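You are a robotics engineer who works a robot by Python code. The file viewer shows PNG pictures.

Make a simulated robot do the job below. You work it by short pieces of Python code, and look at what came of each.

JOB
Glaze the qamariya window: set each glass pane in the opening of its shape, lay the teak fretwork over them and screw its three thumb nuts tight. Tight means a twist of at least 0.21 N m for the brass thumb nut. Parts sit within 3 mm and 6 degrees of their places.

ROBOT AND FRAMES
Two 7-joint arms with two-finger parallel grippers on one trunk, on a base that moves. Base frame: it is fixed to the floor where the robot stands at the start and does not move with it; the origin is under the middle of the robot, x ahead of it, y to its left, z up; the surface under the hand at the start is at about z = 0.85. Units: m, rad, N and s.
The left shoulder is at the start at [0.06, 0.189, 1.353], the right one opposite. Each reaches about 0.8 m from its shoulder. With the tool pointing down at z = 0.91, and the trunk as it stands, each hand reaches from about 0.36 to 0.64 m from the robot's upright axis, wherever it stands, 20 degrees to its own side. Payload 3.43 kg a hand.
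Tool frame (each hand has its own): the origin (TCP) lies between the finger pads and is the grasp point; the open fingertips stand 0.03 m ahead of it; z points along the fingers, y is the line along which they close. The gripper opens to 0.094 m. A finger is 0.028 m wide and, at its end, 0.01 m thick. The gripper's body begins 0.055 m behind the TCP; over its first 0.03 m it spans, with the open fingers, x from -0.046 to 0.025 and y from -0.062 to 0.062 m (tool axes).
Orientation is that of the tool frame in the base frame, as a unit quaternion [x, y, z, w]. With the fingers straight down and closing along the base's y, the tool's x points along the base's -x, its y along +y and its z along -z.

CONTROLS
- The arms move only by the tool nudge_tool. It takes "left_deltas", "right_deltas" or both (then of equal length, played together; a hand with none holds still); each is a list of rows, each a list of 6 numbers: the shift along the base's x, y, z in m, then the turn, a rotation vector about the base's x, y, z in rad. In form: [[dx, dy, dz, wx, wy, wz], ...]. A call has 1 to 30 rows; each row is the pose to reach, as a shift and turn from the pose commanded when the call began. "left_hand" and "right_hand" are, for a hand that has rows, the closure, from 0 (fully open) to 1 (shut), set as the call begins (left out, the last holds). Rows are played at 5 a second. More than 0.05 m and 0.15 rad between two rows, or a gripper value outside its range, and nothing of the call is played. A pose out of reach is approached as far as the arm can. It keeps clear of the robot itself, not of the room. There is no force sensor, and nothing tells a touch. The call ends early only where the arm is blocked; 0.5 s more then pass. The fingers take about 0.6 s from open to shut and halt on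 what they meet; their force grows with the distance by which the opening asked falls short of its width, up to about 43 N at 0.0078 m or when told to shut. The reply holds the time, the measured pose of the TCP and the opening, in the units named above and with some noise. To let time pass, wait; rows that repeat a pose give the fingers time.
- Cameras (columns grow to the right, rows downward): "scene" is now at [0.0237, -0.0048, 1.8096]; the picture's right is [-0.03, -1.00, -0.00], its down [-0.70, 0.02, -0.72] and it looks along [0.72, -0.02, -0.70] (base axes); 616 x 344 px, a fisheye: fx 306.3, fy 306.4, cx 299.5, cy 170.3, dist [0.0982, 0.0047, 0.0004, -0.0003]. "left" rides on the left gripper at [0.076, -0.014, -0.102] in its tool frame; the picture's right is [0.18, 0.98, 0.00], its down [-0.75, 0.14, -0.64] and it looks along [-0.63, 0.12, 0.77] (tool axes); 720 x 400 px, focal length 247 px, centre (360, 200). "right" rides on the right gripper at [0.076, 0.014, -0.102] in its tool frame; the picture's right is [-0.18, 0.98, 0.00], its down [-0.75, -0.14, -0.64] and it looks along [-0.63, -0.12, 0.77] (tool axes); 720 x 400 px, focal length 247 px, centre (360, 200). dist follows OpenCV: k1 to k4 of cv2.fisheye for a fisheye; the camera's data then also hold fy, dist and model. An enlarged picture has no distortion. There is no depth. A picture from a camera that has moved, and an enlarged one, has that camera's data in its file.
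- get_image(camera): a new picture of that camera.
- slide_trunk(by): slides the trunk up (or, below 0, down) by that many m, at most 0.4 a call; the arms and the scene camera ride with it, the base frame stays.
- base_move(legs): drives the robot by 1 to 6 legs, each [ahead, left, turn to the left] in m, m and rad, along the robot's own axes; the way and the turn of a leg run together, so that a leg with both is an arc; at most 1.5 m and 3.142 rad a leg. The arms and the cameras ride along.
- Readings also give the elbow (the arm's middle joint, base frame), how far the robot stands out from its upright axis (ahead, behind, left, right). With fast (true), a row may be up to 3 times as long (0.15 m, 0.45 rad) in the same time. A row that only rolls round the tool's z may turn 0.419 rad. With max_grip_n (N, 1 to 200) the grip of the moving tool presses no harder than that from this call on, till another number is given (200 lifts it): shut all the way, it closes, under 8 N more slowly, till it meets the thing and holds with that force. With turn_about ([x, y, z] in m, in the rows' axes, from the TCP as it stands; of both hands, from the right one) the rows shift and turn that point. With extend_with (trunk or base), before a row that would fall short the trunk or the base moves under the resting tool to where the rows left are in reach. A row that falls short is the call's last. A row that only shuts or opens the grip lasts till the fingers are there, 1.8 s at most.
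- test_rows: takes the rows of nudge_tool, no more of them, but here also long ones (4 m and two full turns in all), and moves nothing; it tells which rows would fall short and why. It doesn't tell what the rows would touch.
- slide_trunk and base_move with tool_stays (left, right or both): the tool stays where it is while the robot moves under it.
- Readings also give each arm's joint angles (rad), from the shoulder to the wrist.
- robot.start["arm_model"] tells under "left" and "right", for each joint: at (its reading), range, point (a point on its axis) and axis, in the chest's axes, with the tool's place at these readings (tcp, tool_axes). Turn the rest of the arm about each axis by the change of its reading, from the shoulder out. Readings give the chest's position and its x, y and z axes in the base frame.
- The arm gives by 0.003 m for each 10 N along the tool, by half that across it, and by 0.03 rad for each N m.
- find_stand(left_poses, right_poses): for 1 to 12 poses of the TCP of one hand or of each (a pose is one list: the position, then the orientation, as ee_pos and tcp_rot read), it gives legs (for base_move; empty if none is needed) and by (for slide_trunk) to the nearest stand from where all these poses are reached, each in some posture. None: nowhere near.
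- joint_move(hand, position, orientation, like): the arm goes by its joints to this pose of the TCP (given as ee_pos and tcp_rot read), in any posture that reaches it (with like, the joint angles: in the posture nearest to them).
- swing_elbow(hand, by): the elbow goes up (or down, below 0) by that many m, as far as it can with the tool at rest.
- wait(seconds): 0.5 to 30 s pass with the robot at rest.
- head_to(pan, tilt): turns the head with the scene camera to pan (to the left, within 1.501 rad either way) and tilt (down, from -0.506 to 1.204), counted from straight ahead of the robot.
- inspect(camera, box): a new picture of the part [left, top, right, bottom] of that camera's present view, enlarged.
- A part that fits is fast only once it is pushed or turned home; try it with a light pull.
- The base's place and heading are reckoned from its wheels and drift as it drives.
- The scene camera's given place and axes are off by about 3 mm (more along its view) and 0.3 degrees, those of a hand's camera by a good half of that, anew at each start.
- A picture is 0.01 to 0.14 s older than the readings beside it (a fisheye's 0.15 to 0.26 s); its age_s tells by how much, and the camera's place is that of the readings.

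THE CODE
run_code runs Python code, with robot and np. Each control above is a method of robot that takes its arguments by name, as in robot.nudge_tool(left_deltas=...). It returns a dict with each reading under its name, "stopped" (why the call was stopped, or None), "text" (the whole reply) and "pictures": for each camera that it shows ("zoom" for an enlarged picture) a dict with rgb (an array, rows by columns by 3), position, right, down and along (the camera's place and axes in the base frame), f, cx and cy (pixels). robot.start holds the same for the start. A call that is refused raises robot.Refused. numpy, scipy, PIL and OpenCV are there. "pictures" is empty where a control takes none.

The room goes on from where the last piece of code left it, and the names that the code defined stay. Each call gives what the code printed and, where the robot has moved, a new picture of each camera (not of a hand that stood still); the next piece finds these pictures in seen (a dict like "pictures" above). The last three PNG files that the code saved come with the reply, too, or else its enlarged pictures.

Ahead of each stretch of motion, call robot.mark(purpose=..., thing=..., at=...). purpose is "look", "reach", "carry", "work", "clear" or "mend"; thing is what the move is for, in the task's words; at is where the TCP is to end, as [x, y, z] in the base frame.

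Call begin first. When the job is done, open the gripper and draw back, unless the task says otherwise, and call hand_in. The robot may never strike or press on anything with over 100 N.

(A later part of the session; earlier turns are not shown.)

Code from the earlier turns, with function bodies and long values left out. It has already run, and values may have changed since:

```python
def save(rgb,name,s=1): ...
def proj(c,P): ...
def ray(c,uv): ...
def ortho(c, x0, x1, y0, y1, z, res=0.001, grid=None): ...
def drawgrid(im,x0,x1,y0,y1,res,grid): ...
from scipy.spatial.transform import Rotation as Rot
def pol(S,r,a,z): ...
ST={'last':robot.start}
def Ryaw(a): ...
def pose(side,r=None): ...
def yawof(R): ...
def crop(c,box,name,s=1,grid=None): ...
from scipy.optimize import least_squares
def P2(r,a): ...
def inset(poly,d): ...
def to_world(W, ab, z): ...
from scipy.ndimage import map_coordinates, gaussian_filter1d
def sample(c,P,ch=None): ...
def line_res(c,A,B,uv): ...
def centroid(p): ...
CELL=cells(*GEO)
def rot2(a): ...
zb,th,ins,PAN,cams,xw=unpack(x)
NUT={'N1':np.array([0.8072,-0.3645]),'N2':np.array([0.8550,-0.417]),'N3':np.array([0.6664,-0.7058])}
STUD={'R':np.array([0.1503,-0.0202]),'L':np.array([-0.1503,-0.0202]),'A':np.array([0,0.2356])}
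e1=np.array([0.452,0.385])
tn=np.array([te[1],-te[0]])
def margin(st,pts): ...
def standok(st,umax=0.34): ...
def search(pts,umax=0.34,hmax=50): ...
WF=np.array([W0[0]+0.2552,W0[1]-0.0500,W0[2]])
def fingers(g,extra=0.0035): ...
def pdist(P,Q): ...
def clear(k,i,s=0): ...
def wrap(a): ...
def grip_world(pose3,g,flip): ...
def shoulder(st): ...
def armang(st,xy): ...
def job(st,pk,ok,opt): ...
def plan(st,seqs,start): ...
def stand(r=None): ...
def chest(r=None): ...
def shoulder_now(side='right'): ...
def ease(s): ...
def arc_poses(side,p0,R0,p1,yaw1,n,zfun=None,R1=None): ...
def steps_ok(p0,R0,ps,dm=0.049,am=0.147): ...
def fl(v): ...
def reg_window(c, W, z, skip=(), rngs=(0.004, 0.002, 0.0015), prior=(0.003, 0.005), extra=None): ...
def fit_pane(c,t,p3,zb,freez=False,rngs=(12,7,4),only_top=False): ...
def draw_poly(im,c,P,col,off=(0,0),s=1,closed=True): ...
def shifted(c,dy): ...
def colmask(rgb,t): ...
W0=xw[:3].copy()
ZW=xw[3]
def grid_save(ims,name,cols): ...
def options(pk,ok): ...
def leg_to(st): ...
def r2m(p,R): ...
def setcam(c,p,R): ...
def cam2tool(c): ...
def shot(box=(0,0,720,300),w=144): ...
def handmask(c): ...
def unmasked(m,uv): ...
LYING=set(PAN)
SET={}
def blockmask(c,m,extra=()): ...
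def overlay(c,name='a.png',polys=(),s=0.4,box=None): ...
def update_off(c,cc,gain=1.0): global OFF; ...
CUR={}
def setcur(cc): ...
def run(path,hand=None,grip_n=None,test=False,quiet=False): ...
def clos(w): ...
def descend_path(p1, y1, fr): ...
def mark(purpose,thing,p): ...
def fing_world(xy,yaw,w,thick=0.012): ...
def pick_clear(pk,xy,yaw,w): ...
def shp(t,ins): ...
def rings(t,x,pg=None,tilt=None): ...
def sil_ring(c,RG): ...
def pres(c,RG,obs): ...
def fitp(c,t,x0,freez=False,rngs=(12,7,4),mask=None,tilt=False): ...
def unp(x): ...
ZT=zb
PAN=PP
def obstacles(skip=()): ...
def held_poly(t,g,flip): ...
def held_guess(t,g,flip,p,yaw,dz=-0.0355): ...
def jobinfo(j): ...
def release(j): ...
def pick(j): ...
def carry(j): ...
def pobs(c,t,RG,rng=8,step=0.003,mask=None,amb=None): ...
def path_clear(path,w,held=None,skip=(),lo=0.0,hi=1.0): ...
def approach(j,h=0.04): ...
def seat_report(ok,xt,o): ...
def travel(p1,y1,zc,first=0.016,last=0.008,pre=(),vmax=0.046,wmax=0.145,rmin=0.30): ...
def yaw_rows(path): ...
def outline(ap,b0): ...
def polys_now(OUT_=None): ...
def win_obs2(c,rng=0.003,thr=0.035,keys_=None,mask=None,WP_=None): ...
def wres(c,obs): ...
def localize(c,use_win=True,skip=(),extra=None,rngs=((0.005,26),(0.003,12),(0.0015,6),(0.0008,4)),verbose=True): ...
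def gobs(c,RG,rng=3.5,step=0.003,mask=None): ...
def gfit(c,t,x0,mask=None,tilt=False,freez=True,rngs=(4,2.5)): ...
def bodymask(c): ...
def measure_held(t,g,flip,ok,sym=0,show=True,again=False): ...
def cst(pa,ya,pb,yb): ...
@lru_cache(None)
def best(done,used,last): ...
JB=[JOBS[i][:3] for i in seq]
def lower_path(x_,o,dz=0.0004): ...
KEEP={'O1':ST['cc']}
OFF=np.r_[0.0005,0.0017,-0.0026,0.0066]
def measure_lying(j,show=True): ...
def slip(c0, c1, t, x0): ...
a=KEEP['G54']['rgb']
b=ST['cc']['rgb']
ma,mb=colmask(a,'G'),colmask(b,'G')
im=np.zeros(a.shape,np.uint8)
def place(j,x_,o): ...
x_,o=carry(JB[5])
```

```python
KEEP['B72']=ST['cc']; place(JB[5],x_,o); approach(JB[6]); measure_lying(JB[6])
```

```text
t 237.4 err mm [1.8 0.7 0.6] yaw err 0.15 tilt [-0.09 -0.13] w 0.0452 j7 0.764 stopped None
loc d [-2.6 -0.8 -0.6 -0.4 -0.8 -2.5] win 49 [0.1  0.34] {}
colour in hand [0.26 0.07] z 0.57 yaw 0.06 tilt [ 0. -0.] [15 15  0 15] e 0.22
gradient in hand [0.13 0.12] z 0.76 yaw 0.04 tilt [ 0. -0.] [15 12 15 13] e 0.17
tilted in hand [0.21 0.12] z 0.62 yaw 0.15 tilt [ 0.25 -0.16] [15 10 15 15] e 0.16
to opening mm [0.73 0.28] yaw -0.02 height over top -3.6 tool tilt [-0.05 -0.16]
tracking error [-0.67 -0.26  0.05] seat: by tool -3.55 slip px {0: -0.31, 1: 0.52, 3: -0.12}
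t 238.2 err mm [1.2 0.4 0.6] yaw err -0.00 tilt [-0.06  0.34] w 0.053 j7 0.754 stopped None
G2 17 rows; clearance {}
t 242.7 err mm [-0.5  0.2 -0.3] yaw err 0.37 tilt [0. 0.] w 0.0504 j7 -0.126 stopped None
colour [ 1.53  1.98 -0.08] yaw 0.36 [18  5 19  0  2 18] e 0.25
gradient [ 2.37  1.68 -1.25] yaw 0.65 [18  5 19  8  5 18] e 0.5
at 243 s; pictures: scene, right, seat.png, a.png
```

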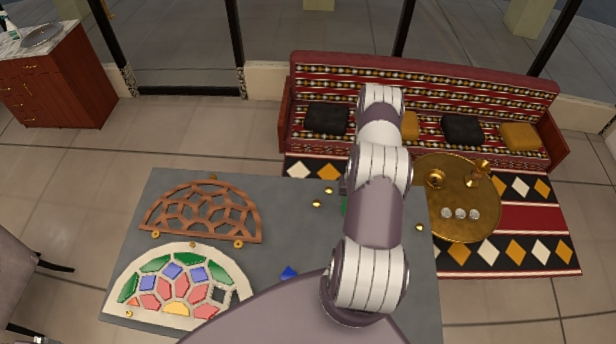

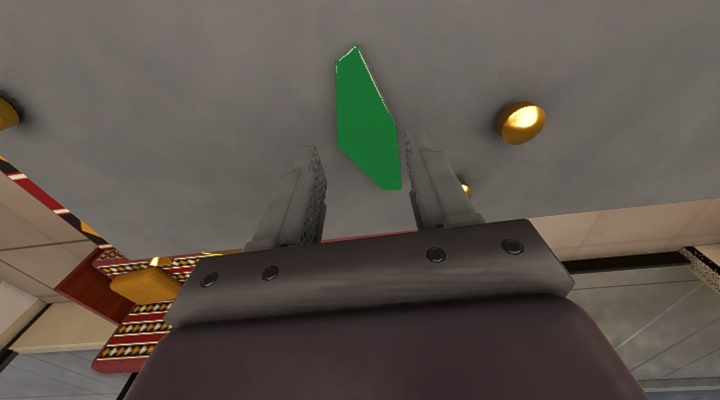

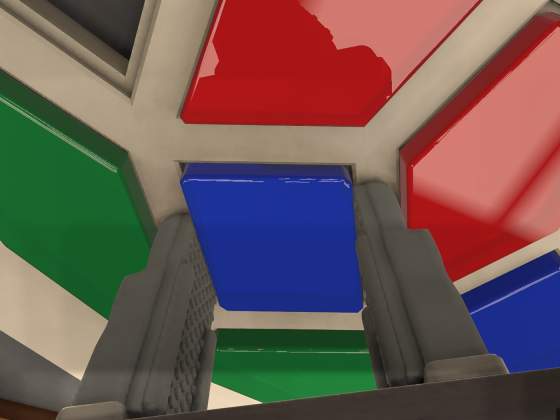

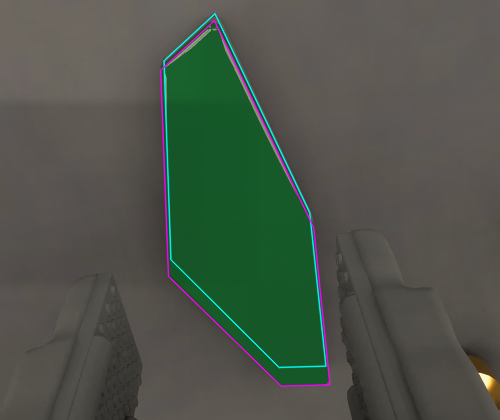

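```python
CUR['p'][2]-=0.0009; PAN['G2']+=[-0.00065,0.0002,-0.004]
pick(JB[6]); KEEP['G2g']=shot(); x_,o=carry(JB[6])
```

```text
finger gaps {'G2': 7.5}
t 244.0 err mm [-1.  -0.9 -0.1] yaw err -0.05 tilt [-0.11  0.01] w 0.0595 j7 -0.115 stopped None
t 245.5 err mm [-0.8 -0.6  0.4] yaw err -0.16 tilt [0.02 0.23] w 0.0438 j7 -0.145 stopped None
width 0.0438 expected 0.0444
G18 27 rows; clearance {}
t 251.9 err mm [-0.1  0.4  0.2] yaw err -0.28 tilt [ 0.11 -0.  ] w 0.0438 j7 -1.799 stopped None
loc d [ 0.1 -0.1  0.6  0.5 -1.3 -1.3] win 50 [0.11 0.24] {}
colour in hand [-1.8  -0.07] z 0.04 yaw -0.05 tilt [-0.  0.] [18  1 19  0  0 18] e 0.35
gradient in hand [-2.24  0.08] z 0.69 yaw -0.05 tilt [0. 0.] [11  0 11 19  1 17] e 0.16
tilted in hand [-2.38 -0.03] z 0.47 yaw -0.04 tilt [0.73 0.66] [17  0  9 18  5 17] e 0.13
to opening mm [-2.35 -0.24] yaw 0.41 height over top 15.4 tool tilt [0.19 0.02]
at 252 s; pictures: scene, right, a.png
```

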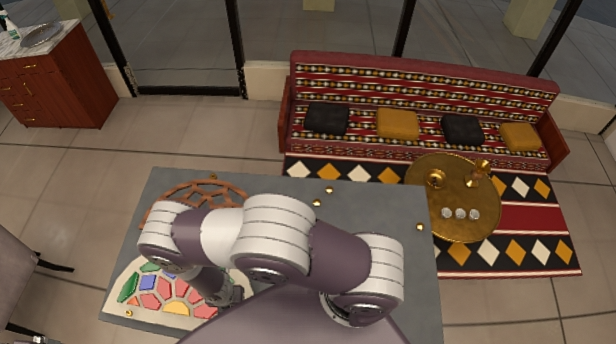

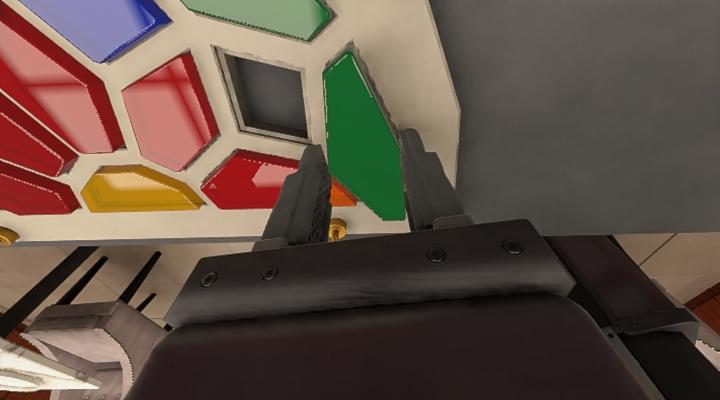

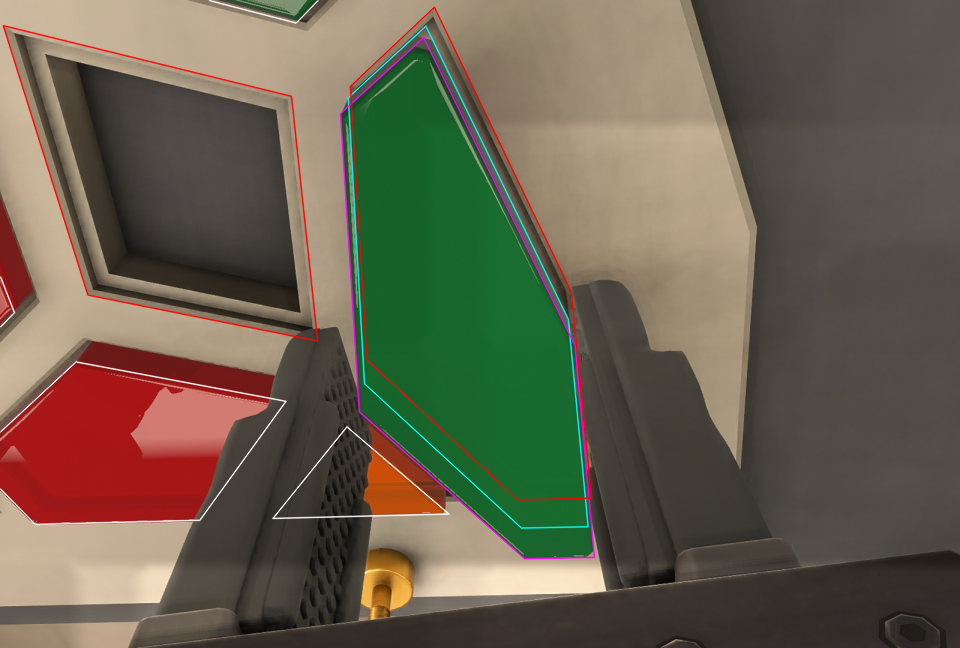

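```python
place(JB[6],x_,o); approach(JB[7]); measure_lying(JB[7])
```

```text
t 253.2 err mm [-0.5 -1.   0.9] yaw err 0.11 tilt [ 0.11 -0.12] w 0.0438 j7 -1.801 stopped None
loc d [ 0.6  0.9 -0.5  1.1 -0.8 -0.2] win 44 [0.14 0.34] {}
colour in hand [-1.44 -0.05] z -0.16 yaw 0.06 tilt [-0.  0.] [18  1 19  0  0 18] e 0.24
gradient in hand [-2.13  0.11] z 0.58 yaw -0.04 tilt [-0.  0.] [18  0 11 19  0 18] e 0.16
tilted in hand [-1.97  0.22] z 0.66 yaw -0.0 tilt [-0.63 -0.27] [18  0  7 19  1 17] e 0.15
to opening mm [-0.1  -0.06] yaw -0.11 height over top -3.2 tool tilt [ 0.16 -0.06]
tracking error [0.13 0.11 0.37] seat: by tool -3.23 slip px {0: 0.12, 2: -0.01, 3: -0.09, 4: -0.19, 5: -0.47}
t 254.2 err mm [-0.5  1.7 -0.9] yaw err 0.01 tilt [ 0.11 -0.23] w 0.049 j7 -1.806 stopped None
B3 9 rows; clearance {}
t 256.4 err mm [ 0.5 -1.  -1. ] yaw err -0.08 tilt [-0.04 -0.11] w 0.049 j7 -1.798 stopped None
colour [ 0.58 -0.06  0.06] yaw -0.2 [15 15 14 15] e 0.16
gradient [ 0.45 -0.   -0.22] yaw -0.29 [15  3 15 15] e 0.16
at 256 s; pictures: scene, right, seat.png, a.png
```

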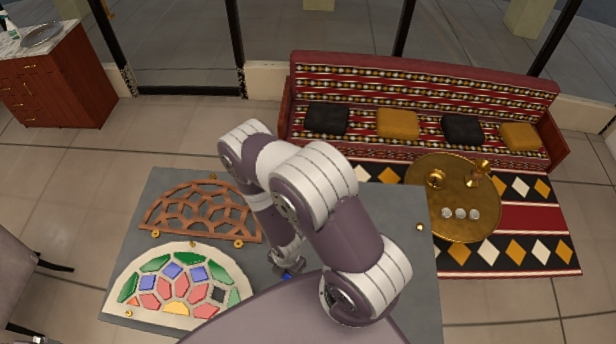

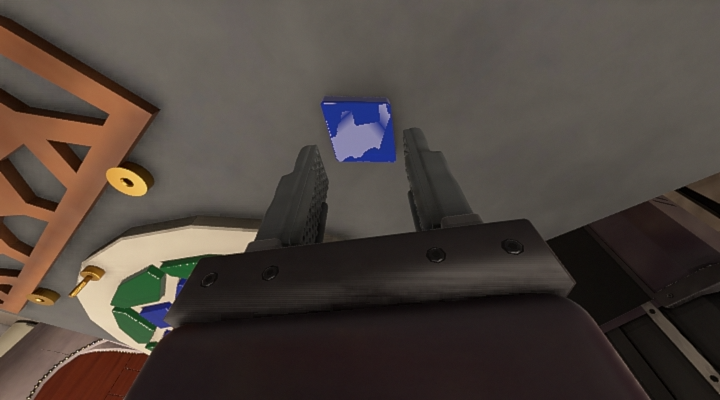

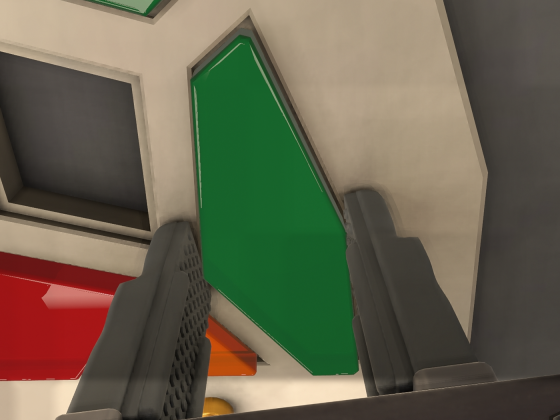

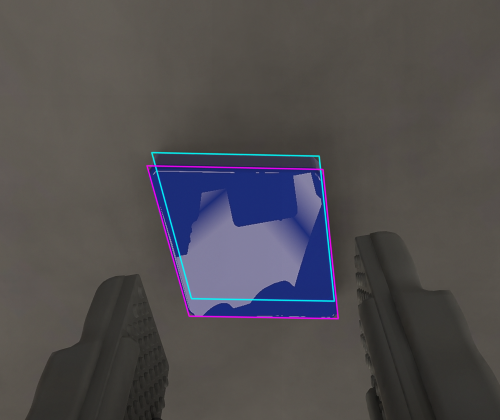

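```python
pick(JB[7]); KEEP['B3g']=shot(box=(0,0,720,400)); x_,o=carry(JB[7])
```

```text
finger gaps {'B3': 7.5}
t 257.6 err mm [-0.9  1.2 -0.7] yaw err 0.21 tilt [ 0.03 -0.25] w 0.0605 j7 -1.792 stopped None
t 259.0 err mm [-0.9  0.9 -0.5] yaw err 0.21 tilt [ 0.03 -0.25] w 0.0451 j7 -1.796 stopped None
width 0.0451 expected 0.0455
B36 10 rows; clearance {}
t 261.4 err mm [ 0.5  1.3 -0.3] yaw err 0.16 tilt [ 0.07 -0.36] w 0.045 j7 -1.635 stopped None
loc d [-0.7 -1.3  0.5  0.6  0.4 -1. ] win 72 [0.1  0.39] {}
colour in hand [-0.15  0.25] z -0.18 yaw -0.04 tilt [-0.  0.] [15 15 15 15] e 0.34
gradient in hand [-0.33  0.29] z 0.16 yaw -0.07 tilt [-0.  0.] [15 15 12 13] e 0.38
tilted in hand [-0.51  0.38] z 0.47 yaw -0.19 tilt [-0.15 -0.46] [15 15 10  8] e 0.22
to opening mm [0.05 0.18] yaw -0.03 height over top 14.4 tool tilt [ 0.05 -0.32]
at 261 s; pictures: scene, right, a.png
```

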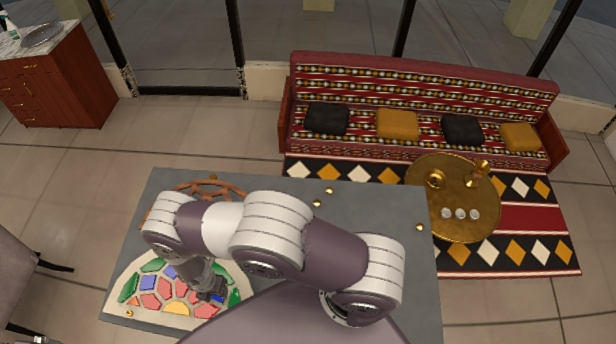

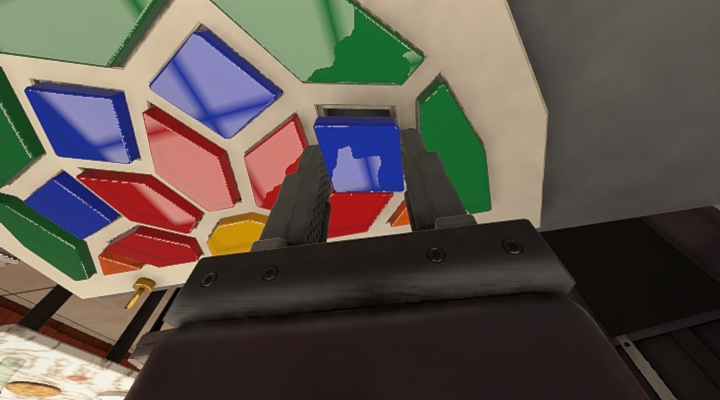

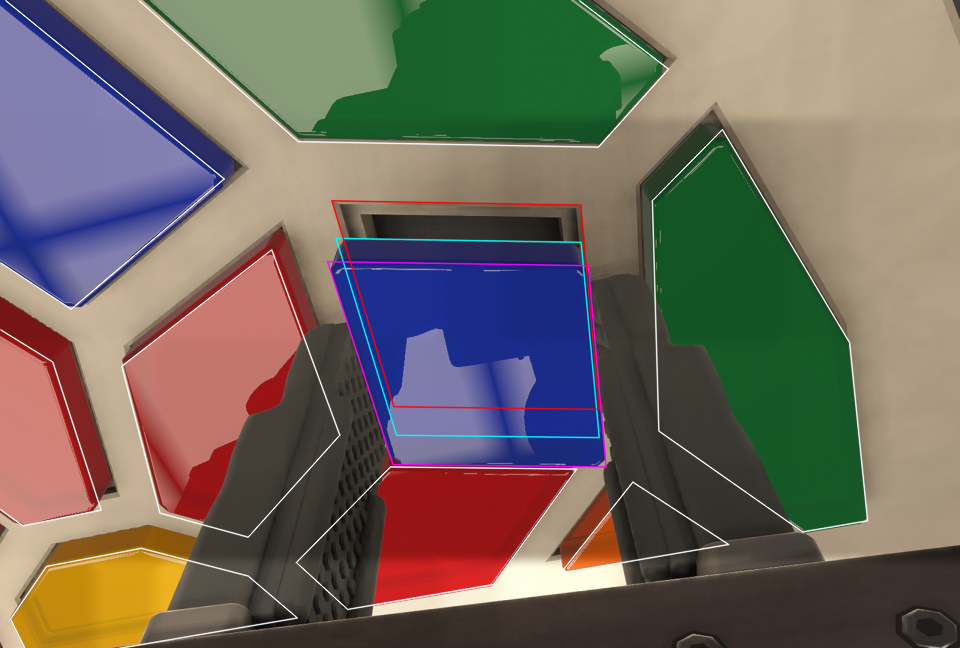

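```python
KEEP['B36']=ST['cc']; place(JB[7],x_,o)
print(len(SET),LYING)
save(drawgrid(ortho(cams['S2'],0.65,1.0,-0.19,0.30,ZT+.01,res=0.0004),0.65,1.0,-0.19,0.30,0.0004,0.05),'a.png')
crop(KEEP['B3g'],[0,0,1100,1700],'b.png',0.7)
```

```text
t 262.6 err mm [-0.8  1.   0.2] yaw err 0.01 tilt [ 0.06 -0.47] w 0.045 j7 -1.63 stopped None
loc d [ 0.7 -0.4 -0.1  1.3 -0.1  0.9] win 49 [0.07 0.39] {}
colour in hand [0.01 0.25] z -0.31 yaw -0.03 tilt [-0. -0.] [15 15 15 15] e 0.29
gradient in hand [0.13 0.15] z -0.51 yaw -0.06 tilt [-0. -0.] [15 15 15 11] e 0.25
tilted in hand [0.09 0.17] z -0.45 yaw -0.07 tilt [-0.15 -0.14] [15 15 15  9] e 0.21
to opening mm [ 0.61 -1.03] yaw -0.14 height over top -4.4 tool tilt [ 0.06 -0.39]
tracking error [-0.13  0.72  0.04] seat: by tool -3.56 slip px {1: 0.14, 2: 0.14, 3: 0.15}
t 263.4 err mm [-1.5 -0.7 -0.1] yaw err -0.04 tilt [-0.17 -0.44] w 0.0501 j7 -1.642 stopped None
17 set()
at 263 s; pictures: scene, right, seat.png, a.png, b.png
```

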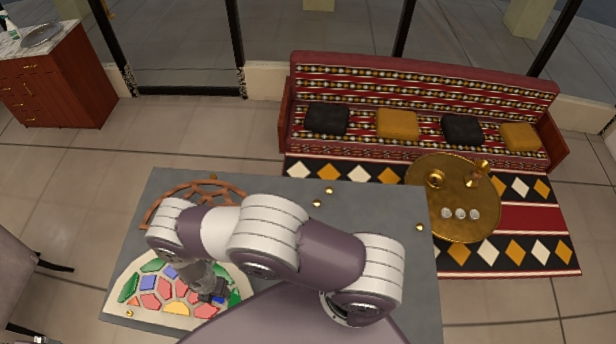

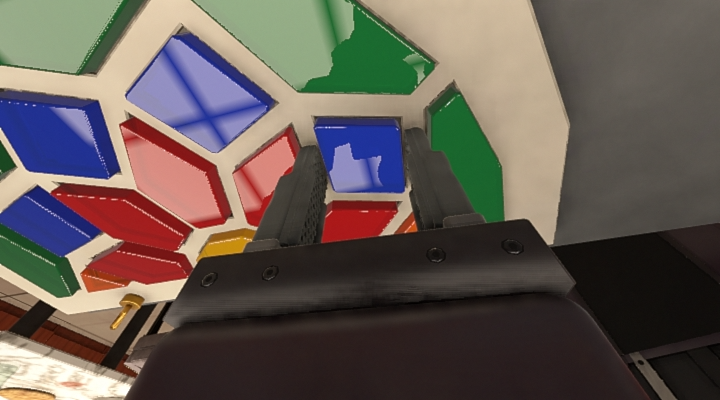

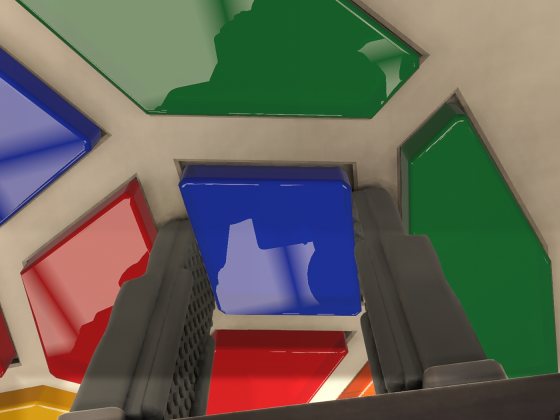

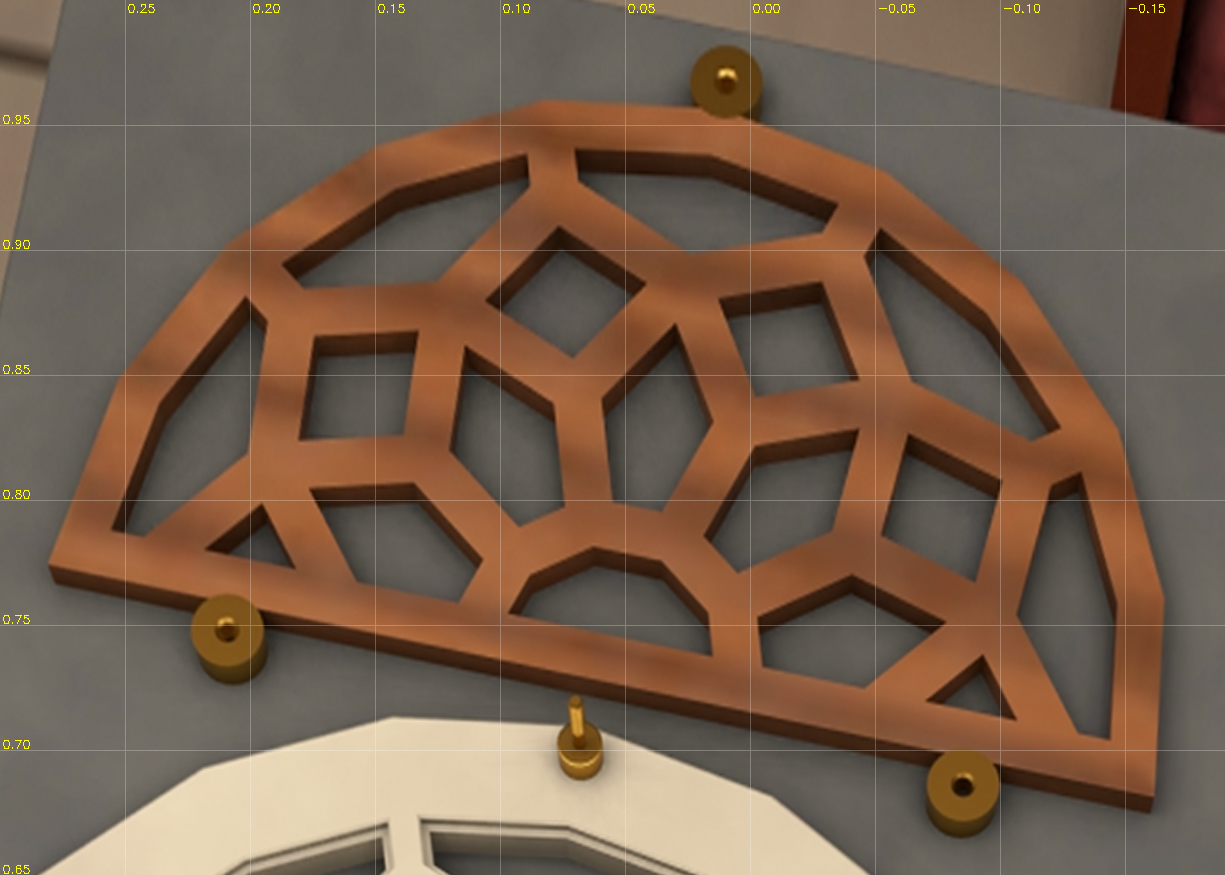

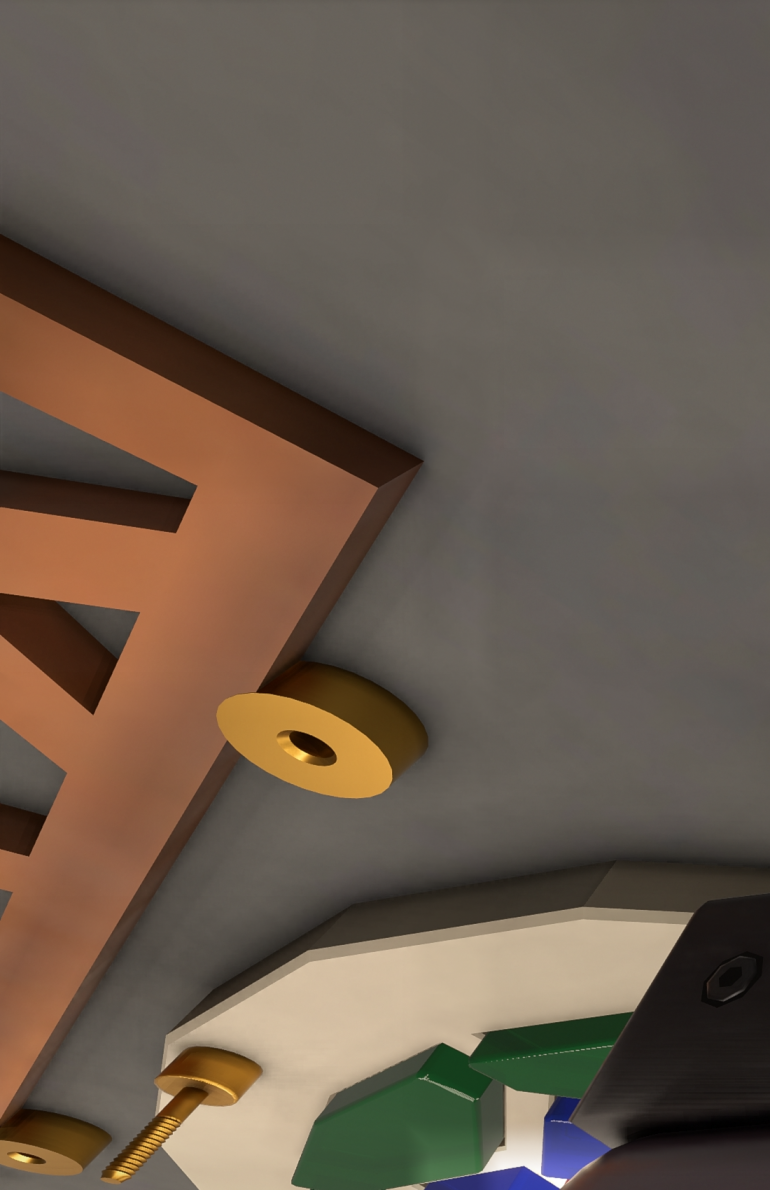

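```python
def fret_polys(hw,ap,b0):
    P={k:inset(CELL[k],hw) for k in CELL}; P['out']=outline(ap,b0); return P
def fpose(x):   # x,y,phi,z of the top face, tilts about base x and y
    return np.array([x[0],x[1],x[3]]),Rot.from_rotvec([x[4],x[5],0])*Rot.from_rotvec([0,0,x[2]])
def f2w(x,ab,dz=0.0):
    o_,R=fpose(x); ab=np.atleast_2d(ab); return o_+R.apply(np.c_[ab,np.full(len(ab),dz)])
def fret_obs(c,x,FP,rng=0.003,mask=None,minpx=1.0):
    obs=[]; offs=np.arange(-rng-0.0012,rng+0.0012,0.00005); H,Wd=c['rgb'].shape[:2]; up=fpose(x)[1].apply([0,0,1])
    for k in FP:
        poly=f2w(x,FP[k])
        for i in range(len(poly)):
            A,B=poly[i],poly[(i+1)%len(poly)]; L=np.linalg.norm(B-A)
            if L<0.015: continue
            m=0.004/L; ns=max(1,int(round(L*(1-2*m)/0.014))); ts=np.linspace(m,1-m,ns+1); nr=np.cross(up,(B-A)/L)
            for t0,t1 in zip(ts,ts[1:]):
                E=np.array([A+(B-A)*t0,A+(B-A)*(t0+t1)/2,A+(B-A)*t1])
                if ((E-c['position'])@c['along']).min()<0.04: continue
                U=proj(c,E)
                if U.min()<15 or U[:,0].max()>Wd-15 or U[:,1].max()>H-15: continue
                if mask is not None and not all(unmasked(mask,u) for u in U): continue
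                e=(U[2]-U[0])/np.linalg.norm(U[2]-U[0]); dv=proj(c,E[1]+nr*0.001)-U[1]; px=abs(e[0]*dv[1]-e[1]*dv[0])
                if px<minpx: continue
                pr=sample(c,A+np.linspace(t0,t1,10)[:,None,None]*(B-A)+offs[None,:,None]*nr).mean(0)
                w0=pr[:16].mean(0)
                if not(w0[0]>85 and 1.2<w0[0]/w0[1]<2.1 and 1.15<w0[1]/w0[2]<2.3): continue
                G=np.linalg.norm(np.gradient(gaussian_filter1d(pr,max(1.0,0.7/px/0.05),axis=0),axis=0),axis=1)/0.05/px
                dev=np.linalg.norm(pr-w0,axis=1); idx=np.where((dev>18)&(G>5))[0]
                if len(idx)==0 or idx[0]<18: continue
                j=idx[0]
                while j+1<len(G)-1 and G[j+1]>G[j]: j+=1
                while j>1 and G[j-1]>G[j]: j-=1
                if j>len(G)-18 or j<18: continue
                obs.append((k,i,proj(c,E[1]+nr*offs[j])))
    return obs
def fres(c,x,FP,obs):
    Pw={k:f2w(x,FP[k]) for k in set(o[0] for o in obs)}
    return line_res(c,np.array([Pw[k][i] for k,i,_ in obs]),np.array([Pw[k][(i+1)%len(Pw[k])] for k,i,_ in obs]),np.array([o[2] for o in obs]))
FV={k:KEEP[k] for k in['O0','G54','B72','R18']}; FV['S2']=cams['S2']; FV['R1']=cams['R1']
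x=np.array([WF[0],WF[1],WF[2],ZT+.008,0.0095,0.2225,0.0095])
for rg in(0.005,0.003,0.0015,0.001):
    xf=np.r_[x[:4],0,0]; FO={k:fret_obs(c_,xf,fret_polys(*x[4:]),rg,c_.get('hm')) for k,c_ in FV.items()}
    s=least_squares(lambda x:np.concatenate([fres(FV[k],np.r_[x[:4],0,0],fret_polys(*x[4:]),o_) for k,o_ in FO.items() if o_]),x,loss='soft_l1',f_scale=0.5,x_scale=0.001); x=s.x
    print({k:len(v) for k,v in FO.items()},np.median(abs(s.fun)).round(2),x.round(5),'thick',round(x[3]-ZT,5))
XF=np.r_[x[:4],0,0]; FG=x[4:].copy(); FP=fret_polys(*FG); WF=XF[:3].copy()
for k,o_ in FO.items():
    if o_: print(k,np.median(abs(fres(FV[k],XF,FP,o_))).round(2))
def circ3(cen,r_,z,n=48): a=np.linspace(0,2*np.pi,n,endpoint=False); return np.c_[cen[0]+r_*np.cos(a),cen[1]+r_*np.sin(a),np.full(n,z)]
ims=[]
for k,lug in(('G54','R'),('O0','R'),('B72','R')):
    c_=FV[k]; q=f2w(XF,STUD[lug])[0]; u=proj(c_,q); b=[u[0]-200,u[1]-150,u[0]+200,u[1]+150]
    ims.append(overlay(c_,None,[(circ3(q,.0145,ZT+.01),(0,255,255)),(circ3(q,.0145,ZT),(0,255,0)),(circ3(q,.005,ZT+.01),(255,0,255)),(circ3(q,.0035,ZT+.0085),(255,255,255))],1.4,b))
grid_save(ims,'a.png',3)
```

```text
{'O0': 8, 'G54': 0, 'B72': 1, 'R18': 7, 'S2': 39, 'R1': 24} 2.88 [ 0.7142   0.06249 -1.76463  0.85745  0.00931  0.2259   0.00619] thick 0.00948
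{'O0': 5, 'G54': 4, 'B72': 5, 'R18': 6, 'S2': 30, 'R1': 21} 1.25 [ 0.71289  0.06293 -1.76926  0.85752  0.00972  0.22652  0.00338] thick 0.00955
{'O0': 6, 'G54': 4, 'B72': 5, 'R18': 5, 'S2': 25, 'R1': 18} 0.9 [ 0.71344  0.06306 -1.77525  0.85735  0.01002  0.22678  0.00393] thick 0.00938
{'O0': 5, 'G54': 4, 'B72': 4, 'R18': 7, 'S2': 20, 'R1': 16} 0.46 [ 0.71255  0.06303 -1.77739  0.85756  0.01053  0.22654  0.00332] thick 0.00959
O0 1.42
G54 0.14
B72 0.17
R18 0.5
S2 0.58
R1 0.36
at 263 s; pictures: a.png
```

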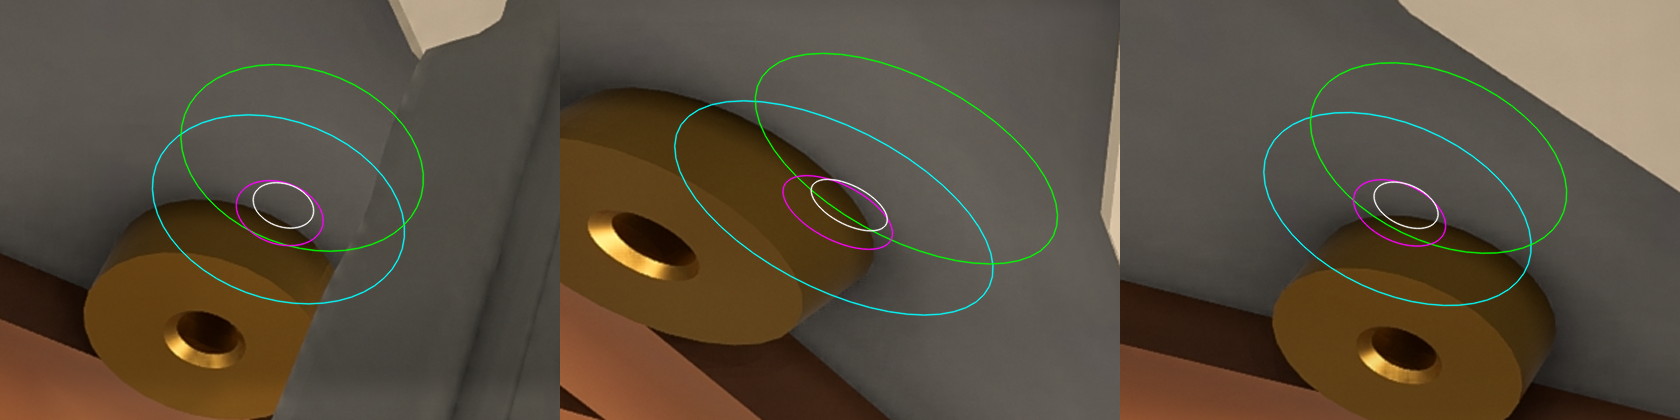

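```python
q=to_world(W0,np.array([0,0.2807]),0); x=np.array([q[0],q[1],W0[2],ZT+.008,0.0095,0.2225,0.0095])
for rg in(0.004,0.003,0.0015,0.001):
    xf=np.r_[x[:4],0,0]; FO={k:fret_obs(c_,xf,fret_polys(*x[4:]),rg,c_.get('hm')) for k,c_ in FV.items()}
    s=least_squares(lambda x:np.concatenate([fres(FV[k],np.r_[x[:4],0,0],fret_polys(*x[4:]),o_) for k,o_ in FO.items() if o_]),x,loss='soft_l1',f_scale=0.5,x_scale=0.001); x=s.x
    print({k:len(v) for k,v in FO.items()},np.median(abs(s.fun)).round(2),x.round(5),'thick',round(x[3]-ZT,5))
XF=np.r_[x[:4],0,0]; FG=x[4:].copy(); FP=fret_polys(*FG); WF=XF[:3].copy()
print({k:float(np.median(abs(fres(FV[k],XF,FP,o_))).round(2)) for k,o_ in FO.items() if o_})
ims=[]
for k,lug in(('G54','R'),('O0','R'),('B72','R')):
    c_=FV[k]; q=f2w(XF,STUD[lug])[0]; u=proj(c_,q); b=[u[0]-200,u[1]-150,u[0]+200,u[1]+150]
    ims.append(overlay(c_,None,[(circ3(q,.0145,ZT+.01),(0,255,255)),(circ3(q,.0145,ZT),(0,255,0)),(circ3(q,.005,ZT+.01),(255,0,255)),(circ3(q,.0035,ZT+.0085),(255,255,255))],1.4,b))
grid_save(ims,'a.png',3)
```

```text
{'O0': 49, 'G54': 15, 'B72': 23, 'R18': 31, 'S2': 173, 'R1': 74} 0.26 [ 0.73658  0.05765 -1.77676  0.85798  0.00953  0.22204  0.00912] thick 0.01001
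{'O0': 54, 'G54': 15, 'B72': 23, 'R18': 47, 'S2': 173, 'R1': 79} 0.25 [ 0.73657  0.05765 -1.77679  0.85797  0.00955  0.22206  0.00909] thick 0.01
{'O0': 55, 'G54': 15, 'B72': 23, 'R18': 47, 'S2': 172, 'R1': 79} 0.24 [ 0.73659  0.05765 -1.7768   0.85797  0.00954  0.22204  0.00912] thick 0.01
{'O0': 55, 'G54': 15, 'B72': 23, 'R18': 47, 'S2': 171, 'R1': 80} 0.25 [ 0.73657  0.05764 -1.77679  0.85797  0.00954  0.22205  0.00911] thick 0.01
{'O0': 0.64, 'G54': 0.78, 'B72': 0.35, 'R18': 0.19, 'S2': 0.24, 'R1': 0.15}
at 263 s; pictures: a.png
```

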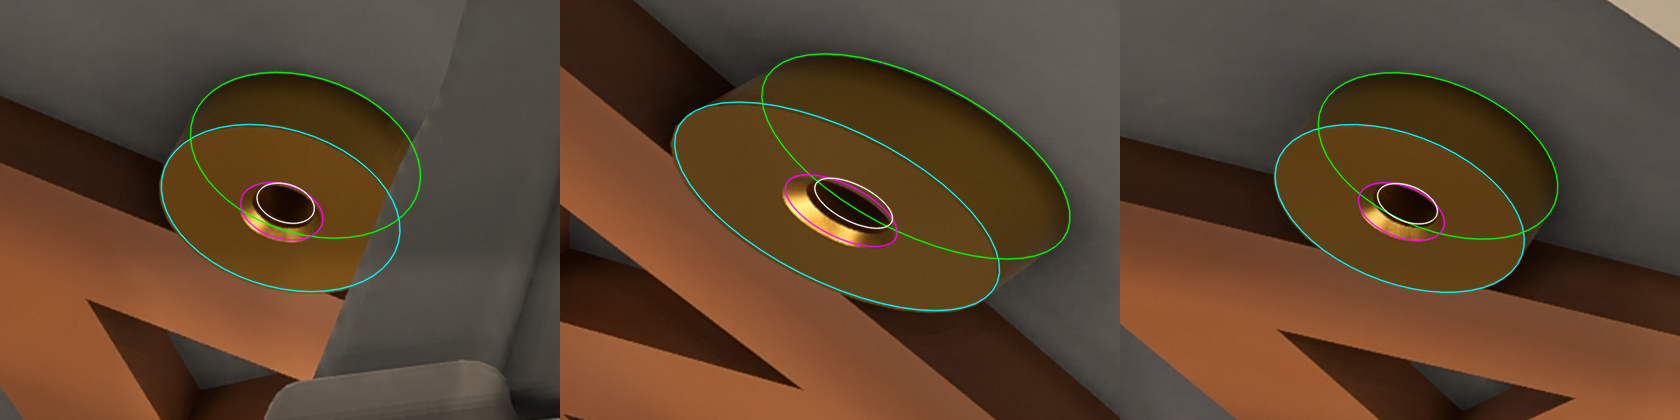

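```python
def area(p): x,y=p[:,0],p[:,1]; return abs((x*np.roll(y,-1)-np.roll(x,-1)*y).sum())/2
A_=area(FP['out'])-sum(area(FP[k]) for k in CELL); M1=area(FP['out'])*centroid(FP['out'])-sum(area(FP[k])*centroid(FP[k]) for k in CELL)
mw=A_*0.01*650; ml=0.052; print(A_,mw,M1/A_,(M1/A_*mw+ml*sum(STUD.values()))/(mw+3*ml))
print(np.round(FP['R90']*1000,1)); e72=P2(1,72); print(FP['R90'][:2]@e72)
FGP=e72*0.0842
gF=(FGP,np.radians(162),0.019)
for f in fingers(gF,0.004): print([round(1000*min(((f-A)@np.array([-(B-A)[1],(B-A)[0]])/np.linalg.norm(B-A))),1) for k in['R90','R54'] if pdist(f,FP[k])<-.002 for A,B in zip(FP[k],np.roll(FP[k],-1,0))])
Cp=[to_world(WF,FGP,0)[:2],to_world(W0,FGP,0)[:2]]+list(NUT.values())+[to_world(W0,s,0)[:2] for s in STUD.values()]
print(search(Cp,umax=0.30,hmax=58))
for stt in [np.array([0.26,-0.17,np.radians(50)]),np.array([0.255,-0.165,np.radians(48)]),np.array([0.26,-0.175,np.radians(54)])]:
    m,r_,a=margin(stt,Cp); print(stt,stt[:2]@tn); print(r_.round(3)); print(a.round(0))
# column, from the view of the last red pane
c_=KEEP['R18']; st=stand(); Cr=(c_['position'][:2]-OFF[:2]-st[:2])@rot2(st[2]); print('camera',Cr)
for uv in [(0,165),(0,222),(0,306),(95,340),(150,330),(160,320)]:
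    d=ray(c_,(np.array(uv)-[360,200])*c_['f']/247+[c_['cx'],c_['cy']])[:2]@rot2(st[2]); print(uv,[(x,round(float(Cr[1]+d[1]/d[0]*(x-Cr[0])),3)) for x in(-0.11,-0.13,-0.15)])
```

```text
0.0477140278768652 0.31014118119962375 [0.         0.08748044] [0.         0.07997939]
[[ 10.1  62. ]
 [ 23.  101.6]
 [  0.  137.3]
 [-23.  101.6]
 [-10.1  62. ]]
[0.0620541  0.10372431]
[np.float64(12.7), np.float64(26.6), np.float64(4.3), np.float64(-0.0), np.float64(7.7)]
[np.float64(-0.0), np.float64(4.3), np.float64(26.6), np.float64(12.7), np.float64(7.7)]
[[ 0.017  0.26  -0.17  50.   ]
 [ 0.014  0.25  -0.17  50.   ]
 [ 0.013  0.25  -0.16  46.   ]]
[ 0.26       -0.17        0.87266463] 0.2896009779140074
[0.45  0.332 0.383 0.446 0.511 0.221 0.513 0.4  ]
[ -14.   24.  -68.  -73. -114.   48.   37.    1.]
[ 0.255      -0.165       0.83775804] 0.2836728216445593
[0.457 0.336 0.39  0.453 0.514 0.221 0.515 0.406]
[ -13.   25.  -66.  -70. -111.   48.   38.    3.]
[ 0.26      -0.175      0.9424778] 0.2906378194749682
[0.441 0.323 0.381 0.445 0.517 0.214 0.505 0.391]
[ -19.   20.  -73.  -78. -119.   46.   33.   -3.]
camera [0.28706383 0.20103464]
(0, 165) [(-0.11, 0.134), (-0.13, 0.13), (-0.15, 0.127)]
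(0, 222) [(-0.11, 0.091), (-0.13, 0.085), (-0.15, 0.08)]
(0, 306) [(-0.11, 0.031), (-0.13, 0.022), (-0.15, 0.014)]
(95, 340) [(-0.11, -0.073), (-0.13, -0.087), (-0.15, -0.101)]
(150, 330) [(-0.11, -0.137), (-0.13, -0.154), (-0.15, -0.171)]
(160, 320) [(-0.11, -0.143), (-0.13, -0.161), (-0.15, -0.178)]
at 263 s; pictures: none, as the robot has not moved
```

```python
c_=KEEP['R18']; st=stand()
def vline(xy): q=st[:2]+OFF[:2]+rot2(st[2])@np.array(xy); return np.array([[q[0],q[1],z] for z in np.linspace(0.3,1.0,30)])
im=overlay(c_,None,[],0.8,[0,0,1400,1500])
for xy,col in[((-0.13,0.085),(255,0,0)),((-0.13,-0.085),(255,0,0)),((-0.14,0.12),(0,255,0)),((-0.14,-0.12),(0,255,0)),((-0.2,0.12),(0,255,255))]:
    P=vline(xy); P=P[((P-c_['position'])@c_['along'])>0.05]; draw_poly(im,c_,P,col,(0,0),0.8,closed=False)
save(im,'a.png')
c_=KEEP['B36']; im=overlay(c_,None,[],0.8,[2500,700,3600,1500])
for xy,col in[((-0.13,0.085),(255,0,0)),((-0.13,-0.085),(255,0,0)),((-0.14,0.12),(0,255,0)),((-0.14,-0.12),(0,255,0)),((-0.2,-0.12),(0,255,255))]:
    P=vline(xy); P=P[((P-c_['position'])@c_['along'])>0.05]; draw_poly(im,c_,P,col,(2500,700),0.8,closed=False)
save(im,'b.png')
```

```text
at 263 s; pictures: a.png, b.png
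```

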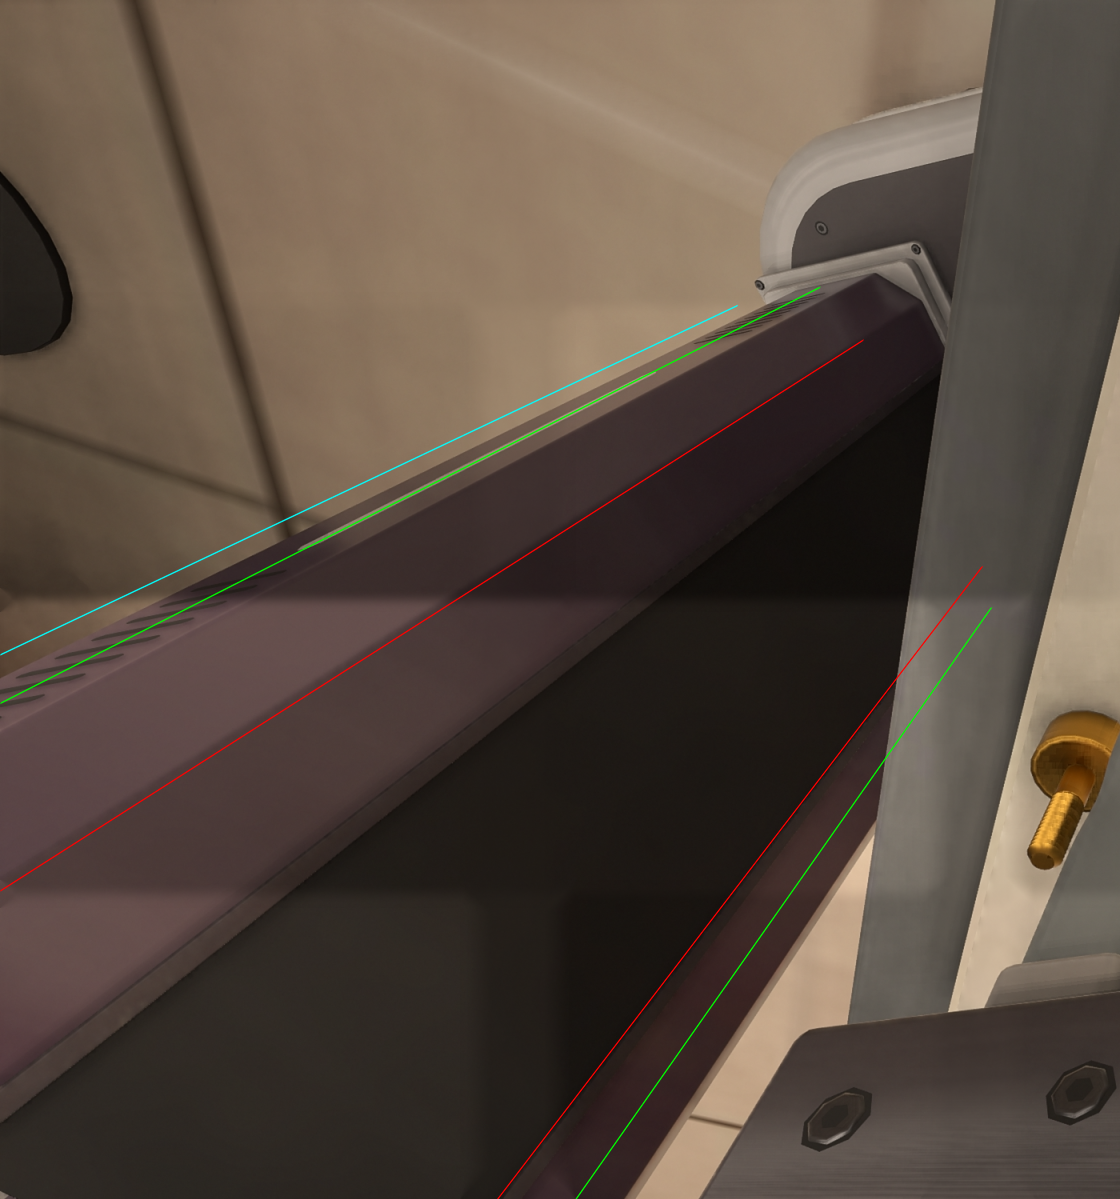

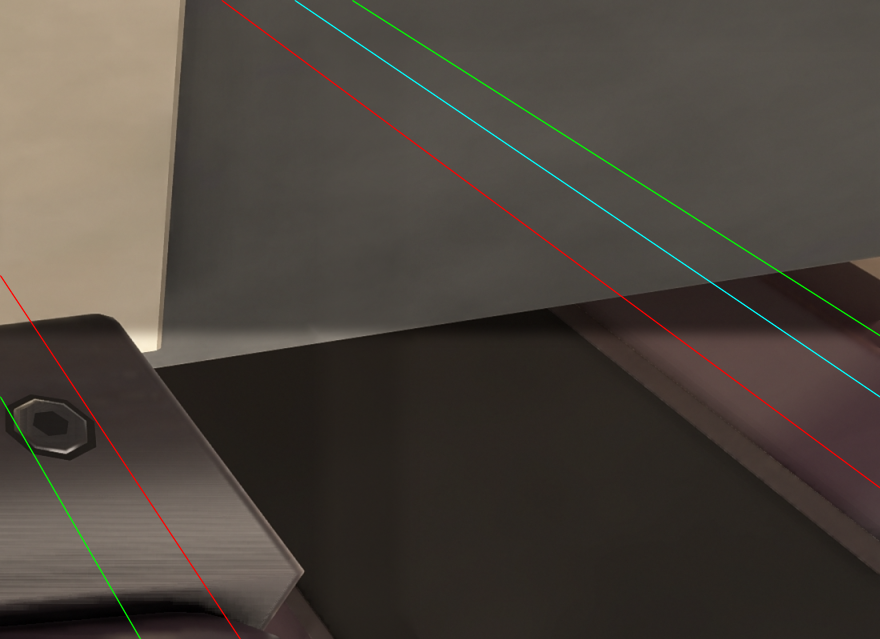

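```python
COLM=np.array([(-0.076,-.056),(-0.087,-.10),(-0.11,-.122),(-0.21,-.122),(-0.087,.10)])
def colgap(st): return tn@e1-((COLM@rot2(st[2]).T+st[:2])@tn).max()
out=[]
for h in np.radians(np.arange(26,60,2)):
    for x in np.arange(0.18,0.32,0.005):
        for y in np.arange(-0.24,-0.08,0.005):
            st=np.array([x,y,h])
            if colgap(st)<0.028 or not standok(st,0.4): continue
            m,r_,a=margin(st,Cp); m[6]+=0.006 if r_[6]>0.49 else 0
            out.append((m.min(),x,y,np.degrees(h),colgap(st)))
out.sort(reverse=True); print(np.round(out[:6],3))
for w in out[:2]:
    m,r_,a=margin(np.array([w[1],w[2],np.radians(w[3])]),Cp); print(r_.round(3),a.round(0))
```

```text
[[ 0.016  0.255 -0.165 48.     0.028]
 [ 0.016  0.245 -0.175 50.     0.03 ]
 [ 0.016  0.255 -0.16  46.     0.035]
 [ 0.015  0.25  -0.17  48.     0.032]
 [ 0.015  0.245 -0.17  48.     0.037]
 [ 0.015  0.26  -0.165 46.     0.029]]
[0.457 0.336 0.39  0.453 0.514 0.221 0.515 0.406] [ -13.   25.  -66.  -70. -111.   48.   38.    3.]
[0.465 0.341 0.396 0.458 0.514 0.224 0.519 0.413] [ -15.   22.  -67.  -71. -112.   44.   35.    0.]
at 263 s; pictures: none, as the robot has not moved
```

```python
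STC=np.array([0.255,-0.162,np.radians(47)])
base_c=dict(rgb=np.zeros((2000,3600,3),np.uint8),f=1235.,cx=1800.,cy=1000.,w=0.019)
for ang in(72,108):
    for flip in(0,1):
        gp=P2(0.0835,ang); xy=to_world(W0,gp,0)[:2]; yw=np.radians(ang)+W0[2]+np.pi*flip
        c_=setcam(base_c,np.r_[xy,ZW+0.034+0.032],Ryaw(yw)); hm=handmask(c_)
        print(ang,flip,round(np.degrees(yw)),{k:((proj(c_,to_world(W0,s_,ZW+.044))/5).round().tolist(),unmasked(hm,proj(c_,to_world(W0,s_,ZW+.044)))) for k,s_ in STUD.items()})
st=stand(); pR,RR=pose('right'); yR=yawof(RR); aR=armang(st,pR[:2])
def virt(xy): return st[:2]+rot2(st[2])@((xy-STC[:2])@rot2(STC[2]))
def vtest(name,xy,z,rels):
    q=virt(xy); a1=armang(st,q); rows=[[0,0,0.06,0,0,0]]; S_=shoulder(st); r0=np.linalg.norm(pR[:2]-S_); r1=np.linalg.norm(q-S_); y0=aR+wrap(yR-aR)
    for s_ in(0.25,0.5,0.75,1): a=aR+(a1-aR)*s_; rows.append(fl(list(pol(S_,r0+(r1-r0)*s_,a,0.96)-pR)+[0,0,(a1+rels[0]-y0)*s_]))
    for rel in rels: rows.append(fl(list(np.r_[q,z]-pR)+[0,0,a1+rel-y0]))
    print(name,robot.test_rows(right_deltas=rows)['text'][:260])
R_=list(np.radians([0,85,168,85,0,-85,-168]))
vtest('fret',Cp[0],0.882,[np.radians(116)]); vtest('fretplace',Cp[1],0.905,[np.radians(78)])
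for k in NUT: vtest(k,NUT[k],0.885,[0])
for k in STUD: vtest('stud'+k,to_world(W0,STUD[k],0)[:2],0.918,R_)
```

```text
72 0 -30 {'R': ([59.0, 117.0], True), 'L': ([1130.0, -882.0], False), 'A': ([469.0, 281.0], False)}
72 1 150 {'R': ([600.0, 200.0], True), 'L': ([258.0, 307.0], False), 'A': ([-4.0, -244.0], False)}
108 0 6 {'R': ([-230.0, -221.0], False), 'L': ([730.0, -27.0], False), 'A': ([315.0, 297.0], False)}
108 1 186 {'R': ([541.0, 279.0], False), 'L': ([192.0, 252.0], False), 'A': ([605.0, -509.0], False)}
fret every row is in reach
fretplace every row is in reach
N1 every row is in reach
N2 every row is in reach
N3 every row is in reach
studR every row is in reach
studL every row is in reach
studA every row is in reach
at 263 s; pictures: scene
```

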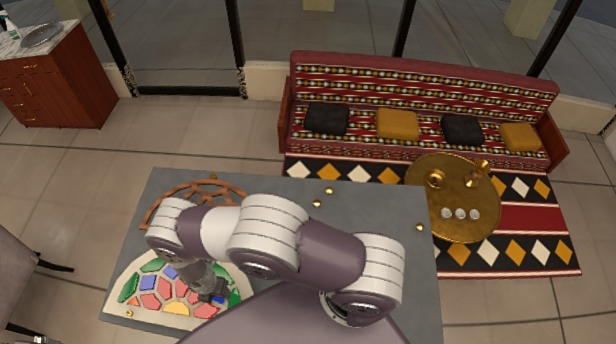

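```python
gF=(P2(0.0835,72),np.radians(162),0.019); FLIP=1
xyF,ywF=grip_world(WF,gF,FLIP); print(xyF,np.degrees(ywF))
ZGF=ZT+0.0022+0.030
mid=CUR['p'][:2]+(xyF-CUR['p'][:2])*0.55; print(mid,margin(stand(),[mid])[1:],margin(STC,[mid])[1:])
path=travel(np.r_[mid,0.965],CUR['yaw']+wrap(ywF-CUR['yaw'])*0.55,0.965,last=0); pc=path_clear(path,ST['last']['right_width'],lo=1/len(path)); print(len(path),pc); assert not pc
mark('reach','teak fretwork',np.r_[xyF,ZGF]); run(path,test=True)
c=shot(box=(0,0,720,330)); cc=localize(c); KEEP['over']=cc
_=overlay(cc,'a.png',[(rings(k[0],np.r_[q,ZW-.004])[2],(255,255,255)) for k,q in SET.items()],0.5)
```

```text
[0.80903126 0.01614405] 150.1974411117331
[0.67975746 0.00096569] (array([0.45016324]), array([27.47348987])) (array([0.3490276]), array([-1.72484409]))
8 {}
t 265.5 err mm [ 0.6 -0.1  0.2] yaw err -0.10 tilt [-0.16 -0.2 ] w 0.0501 j7 -1.829 stopped None
loc d [ 0.4 -0.3 -0.3  0.2 -2.1 -0.4] win 42 [0.02 0.07] {}
at 265 s; pictures: scene, right, a.png
```

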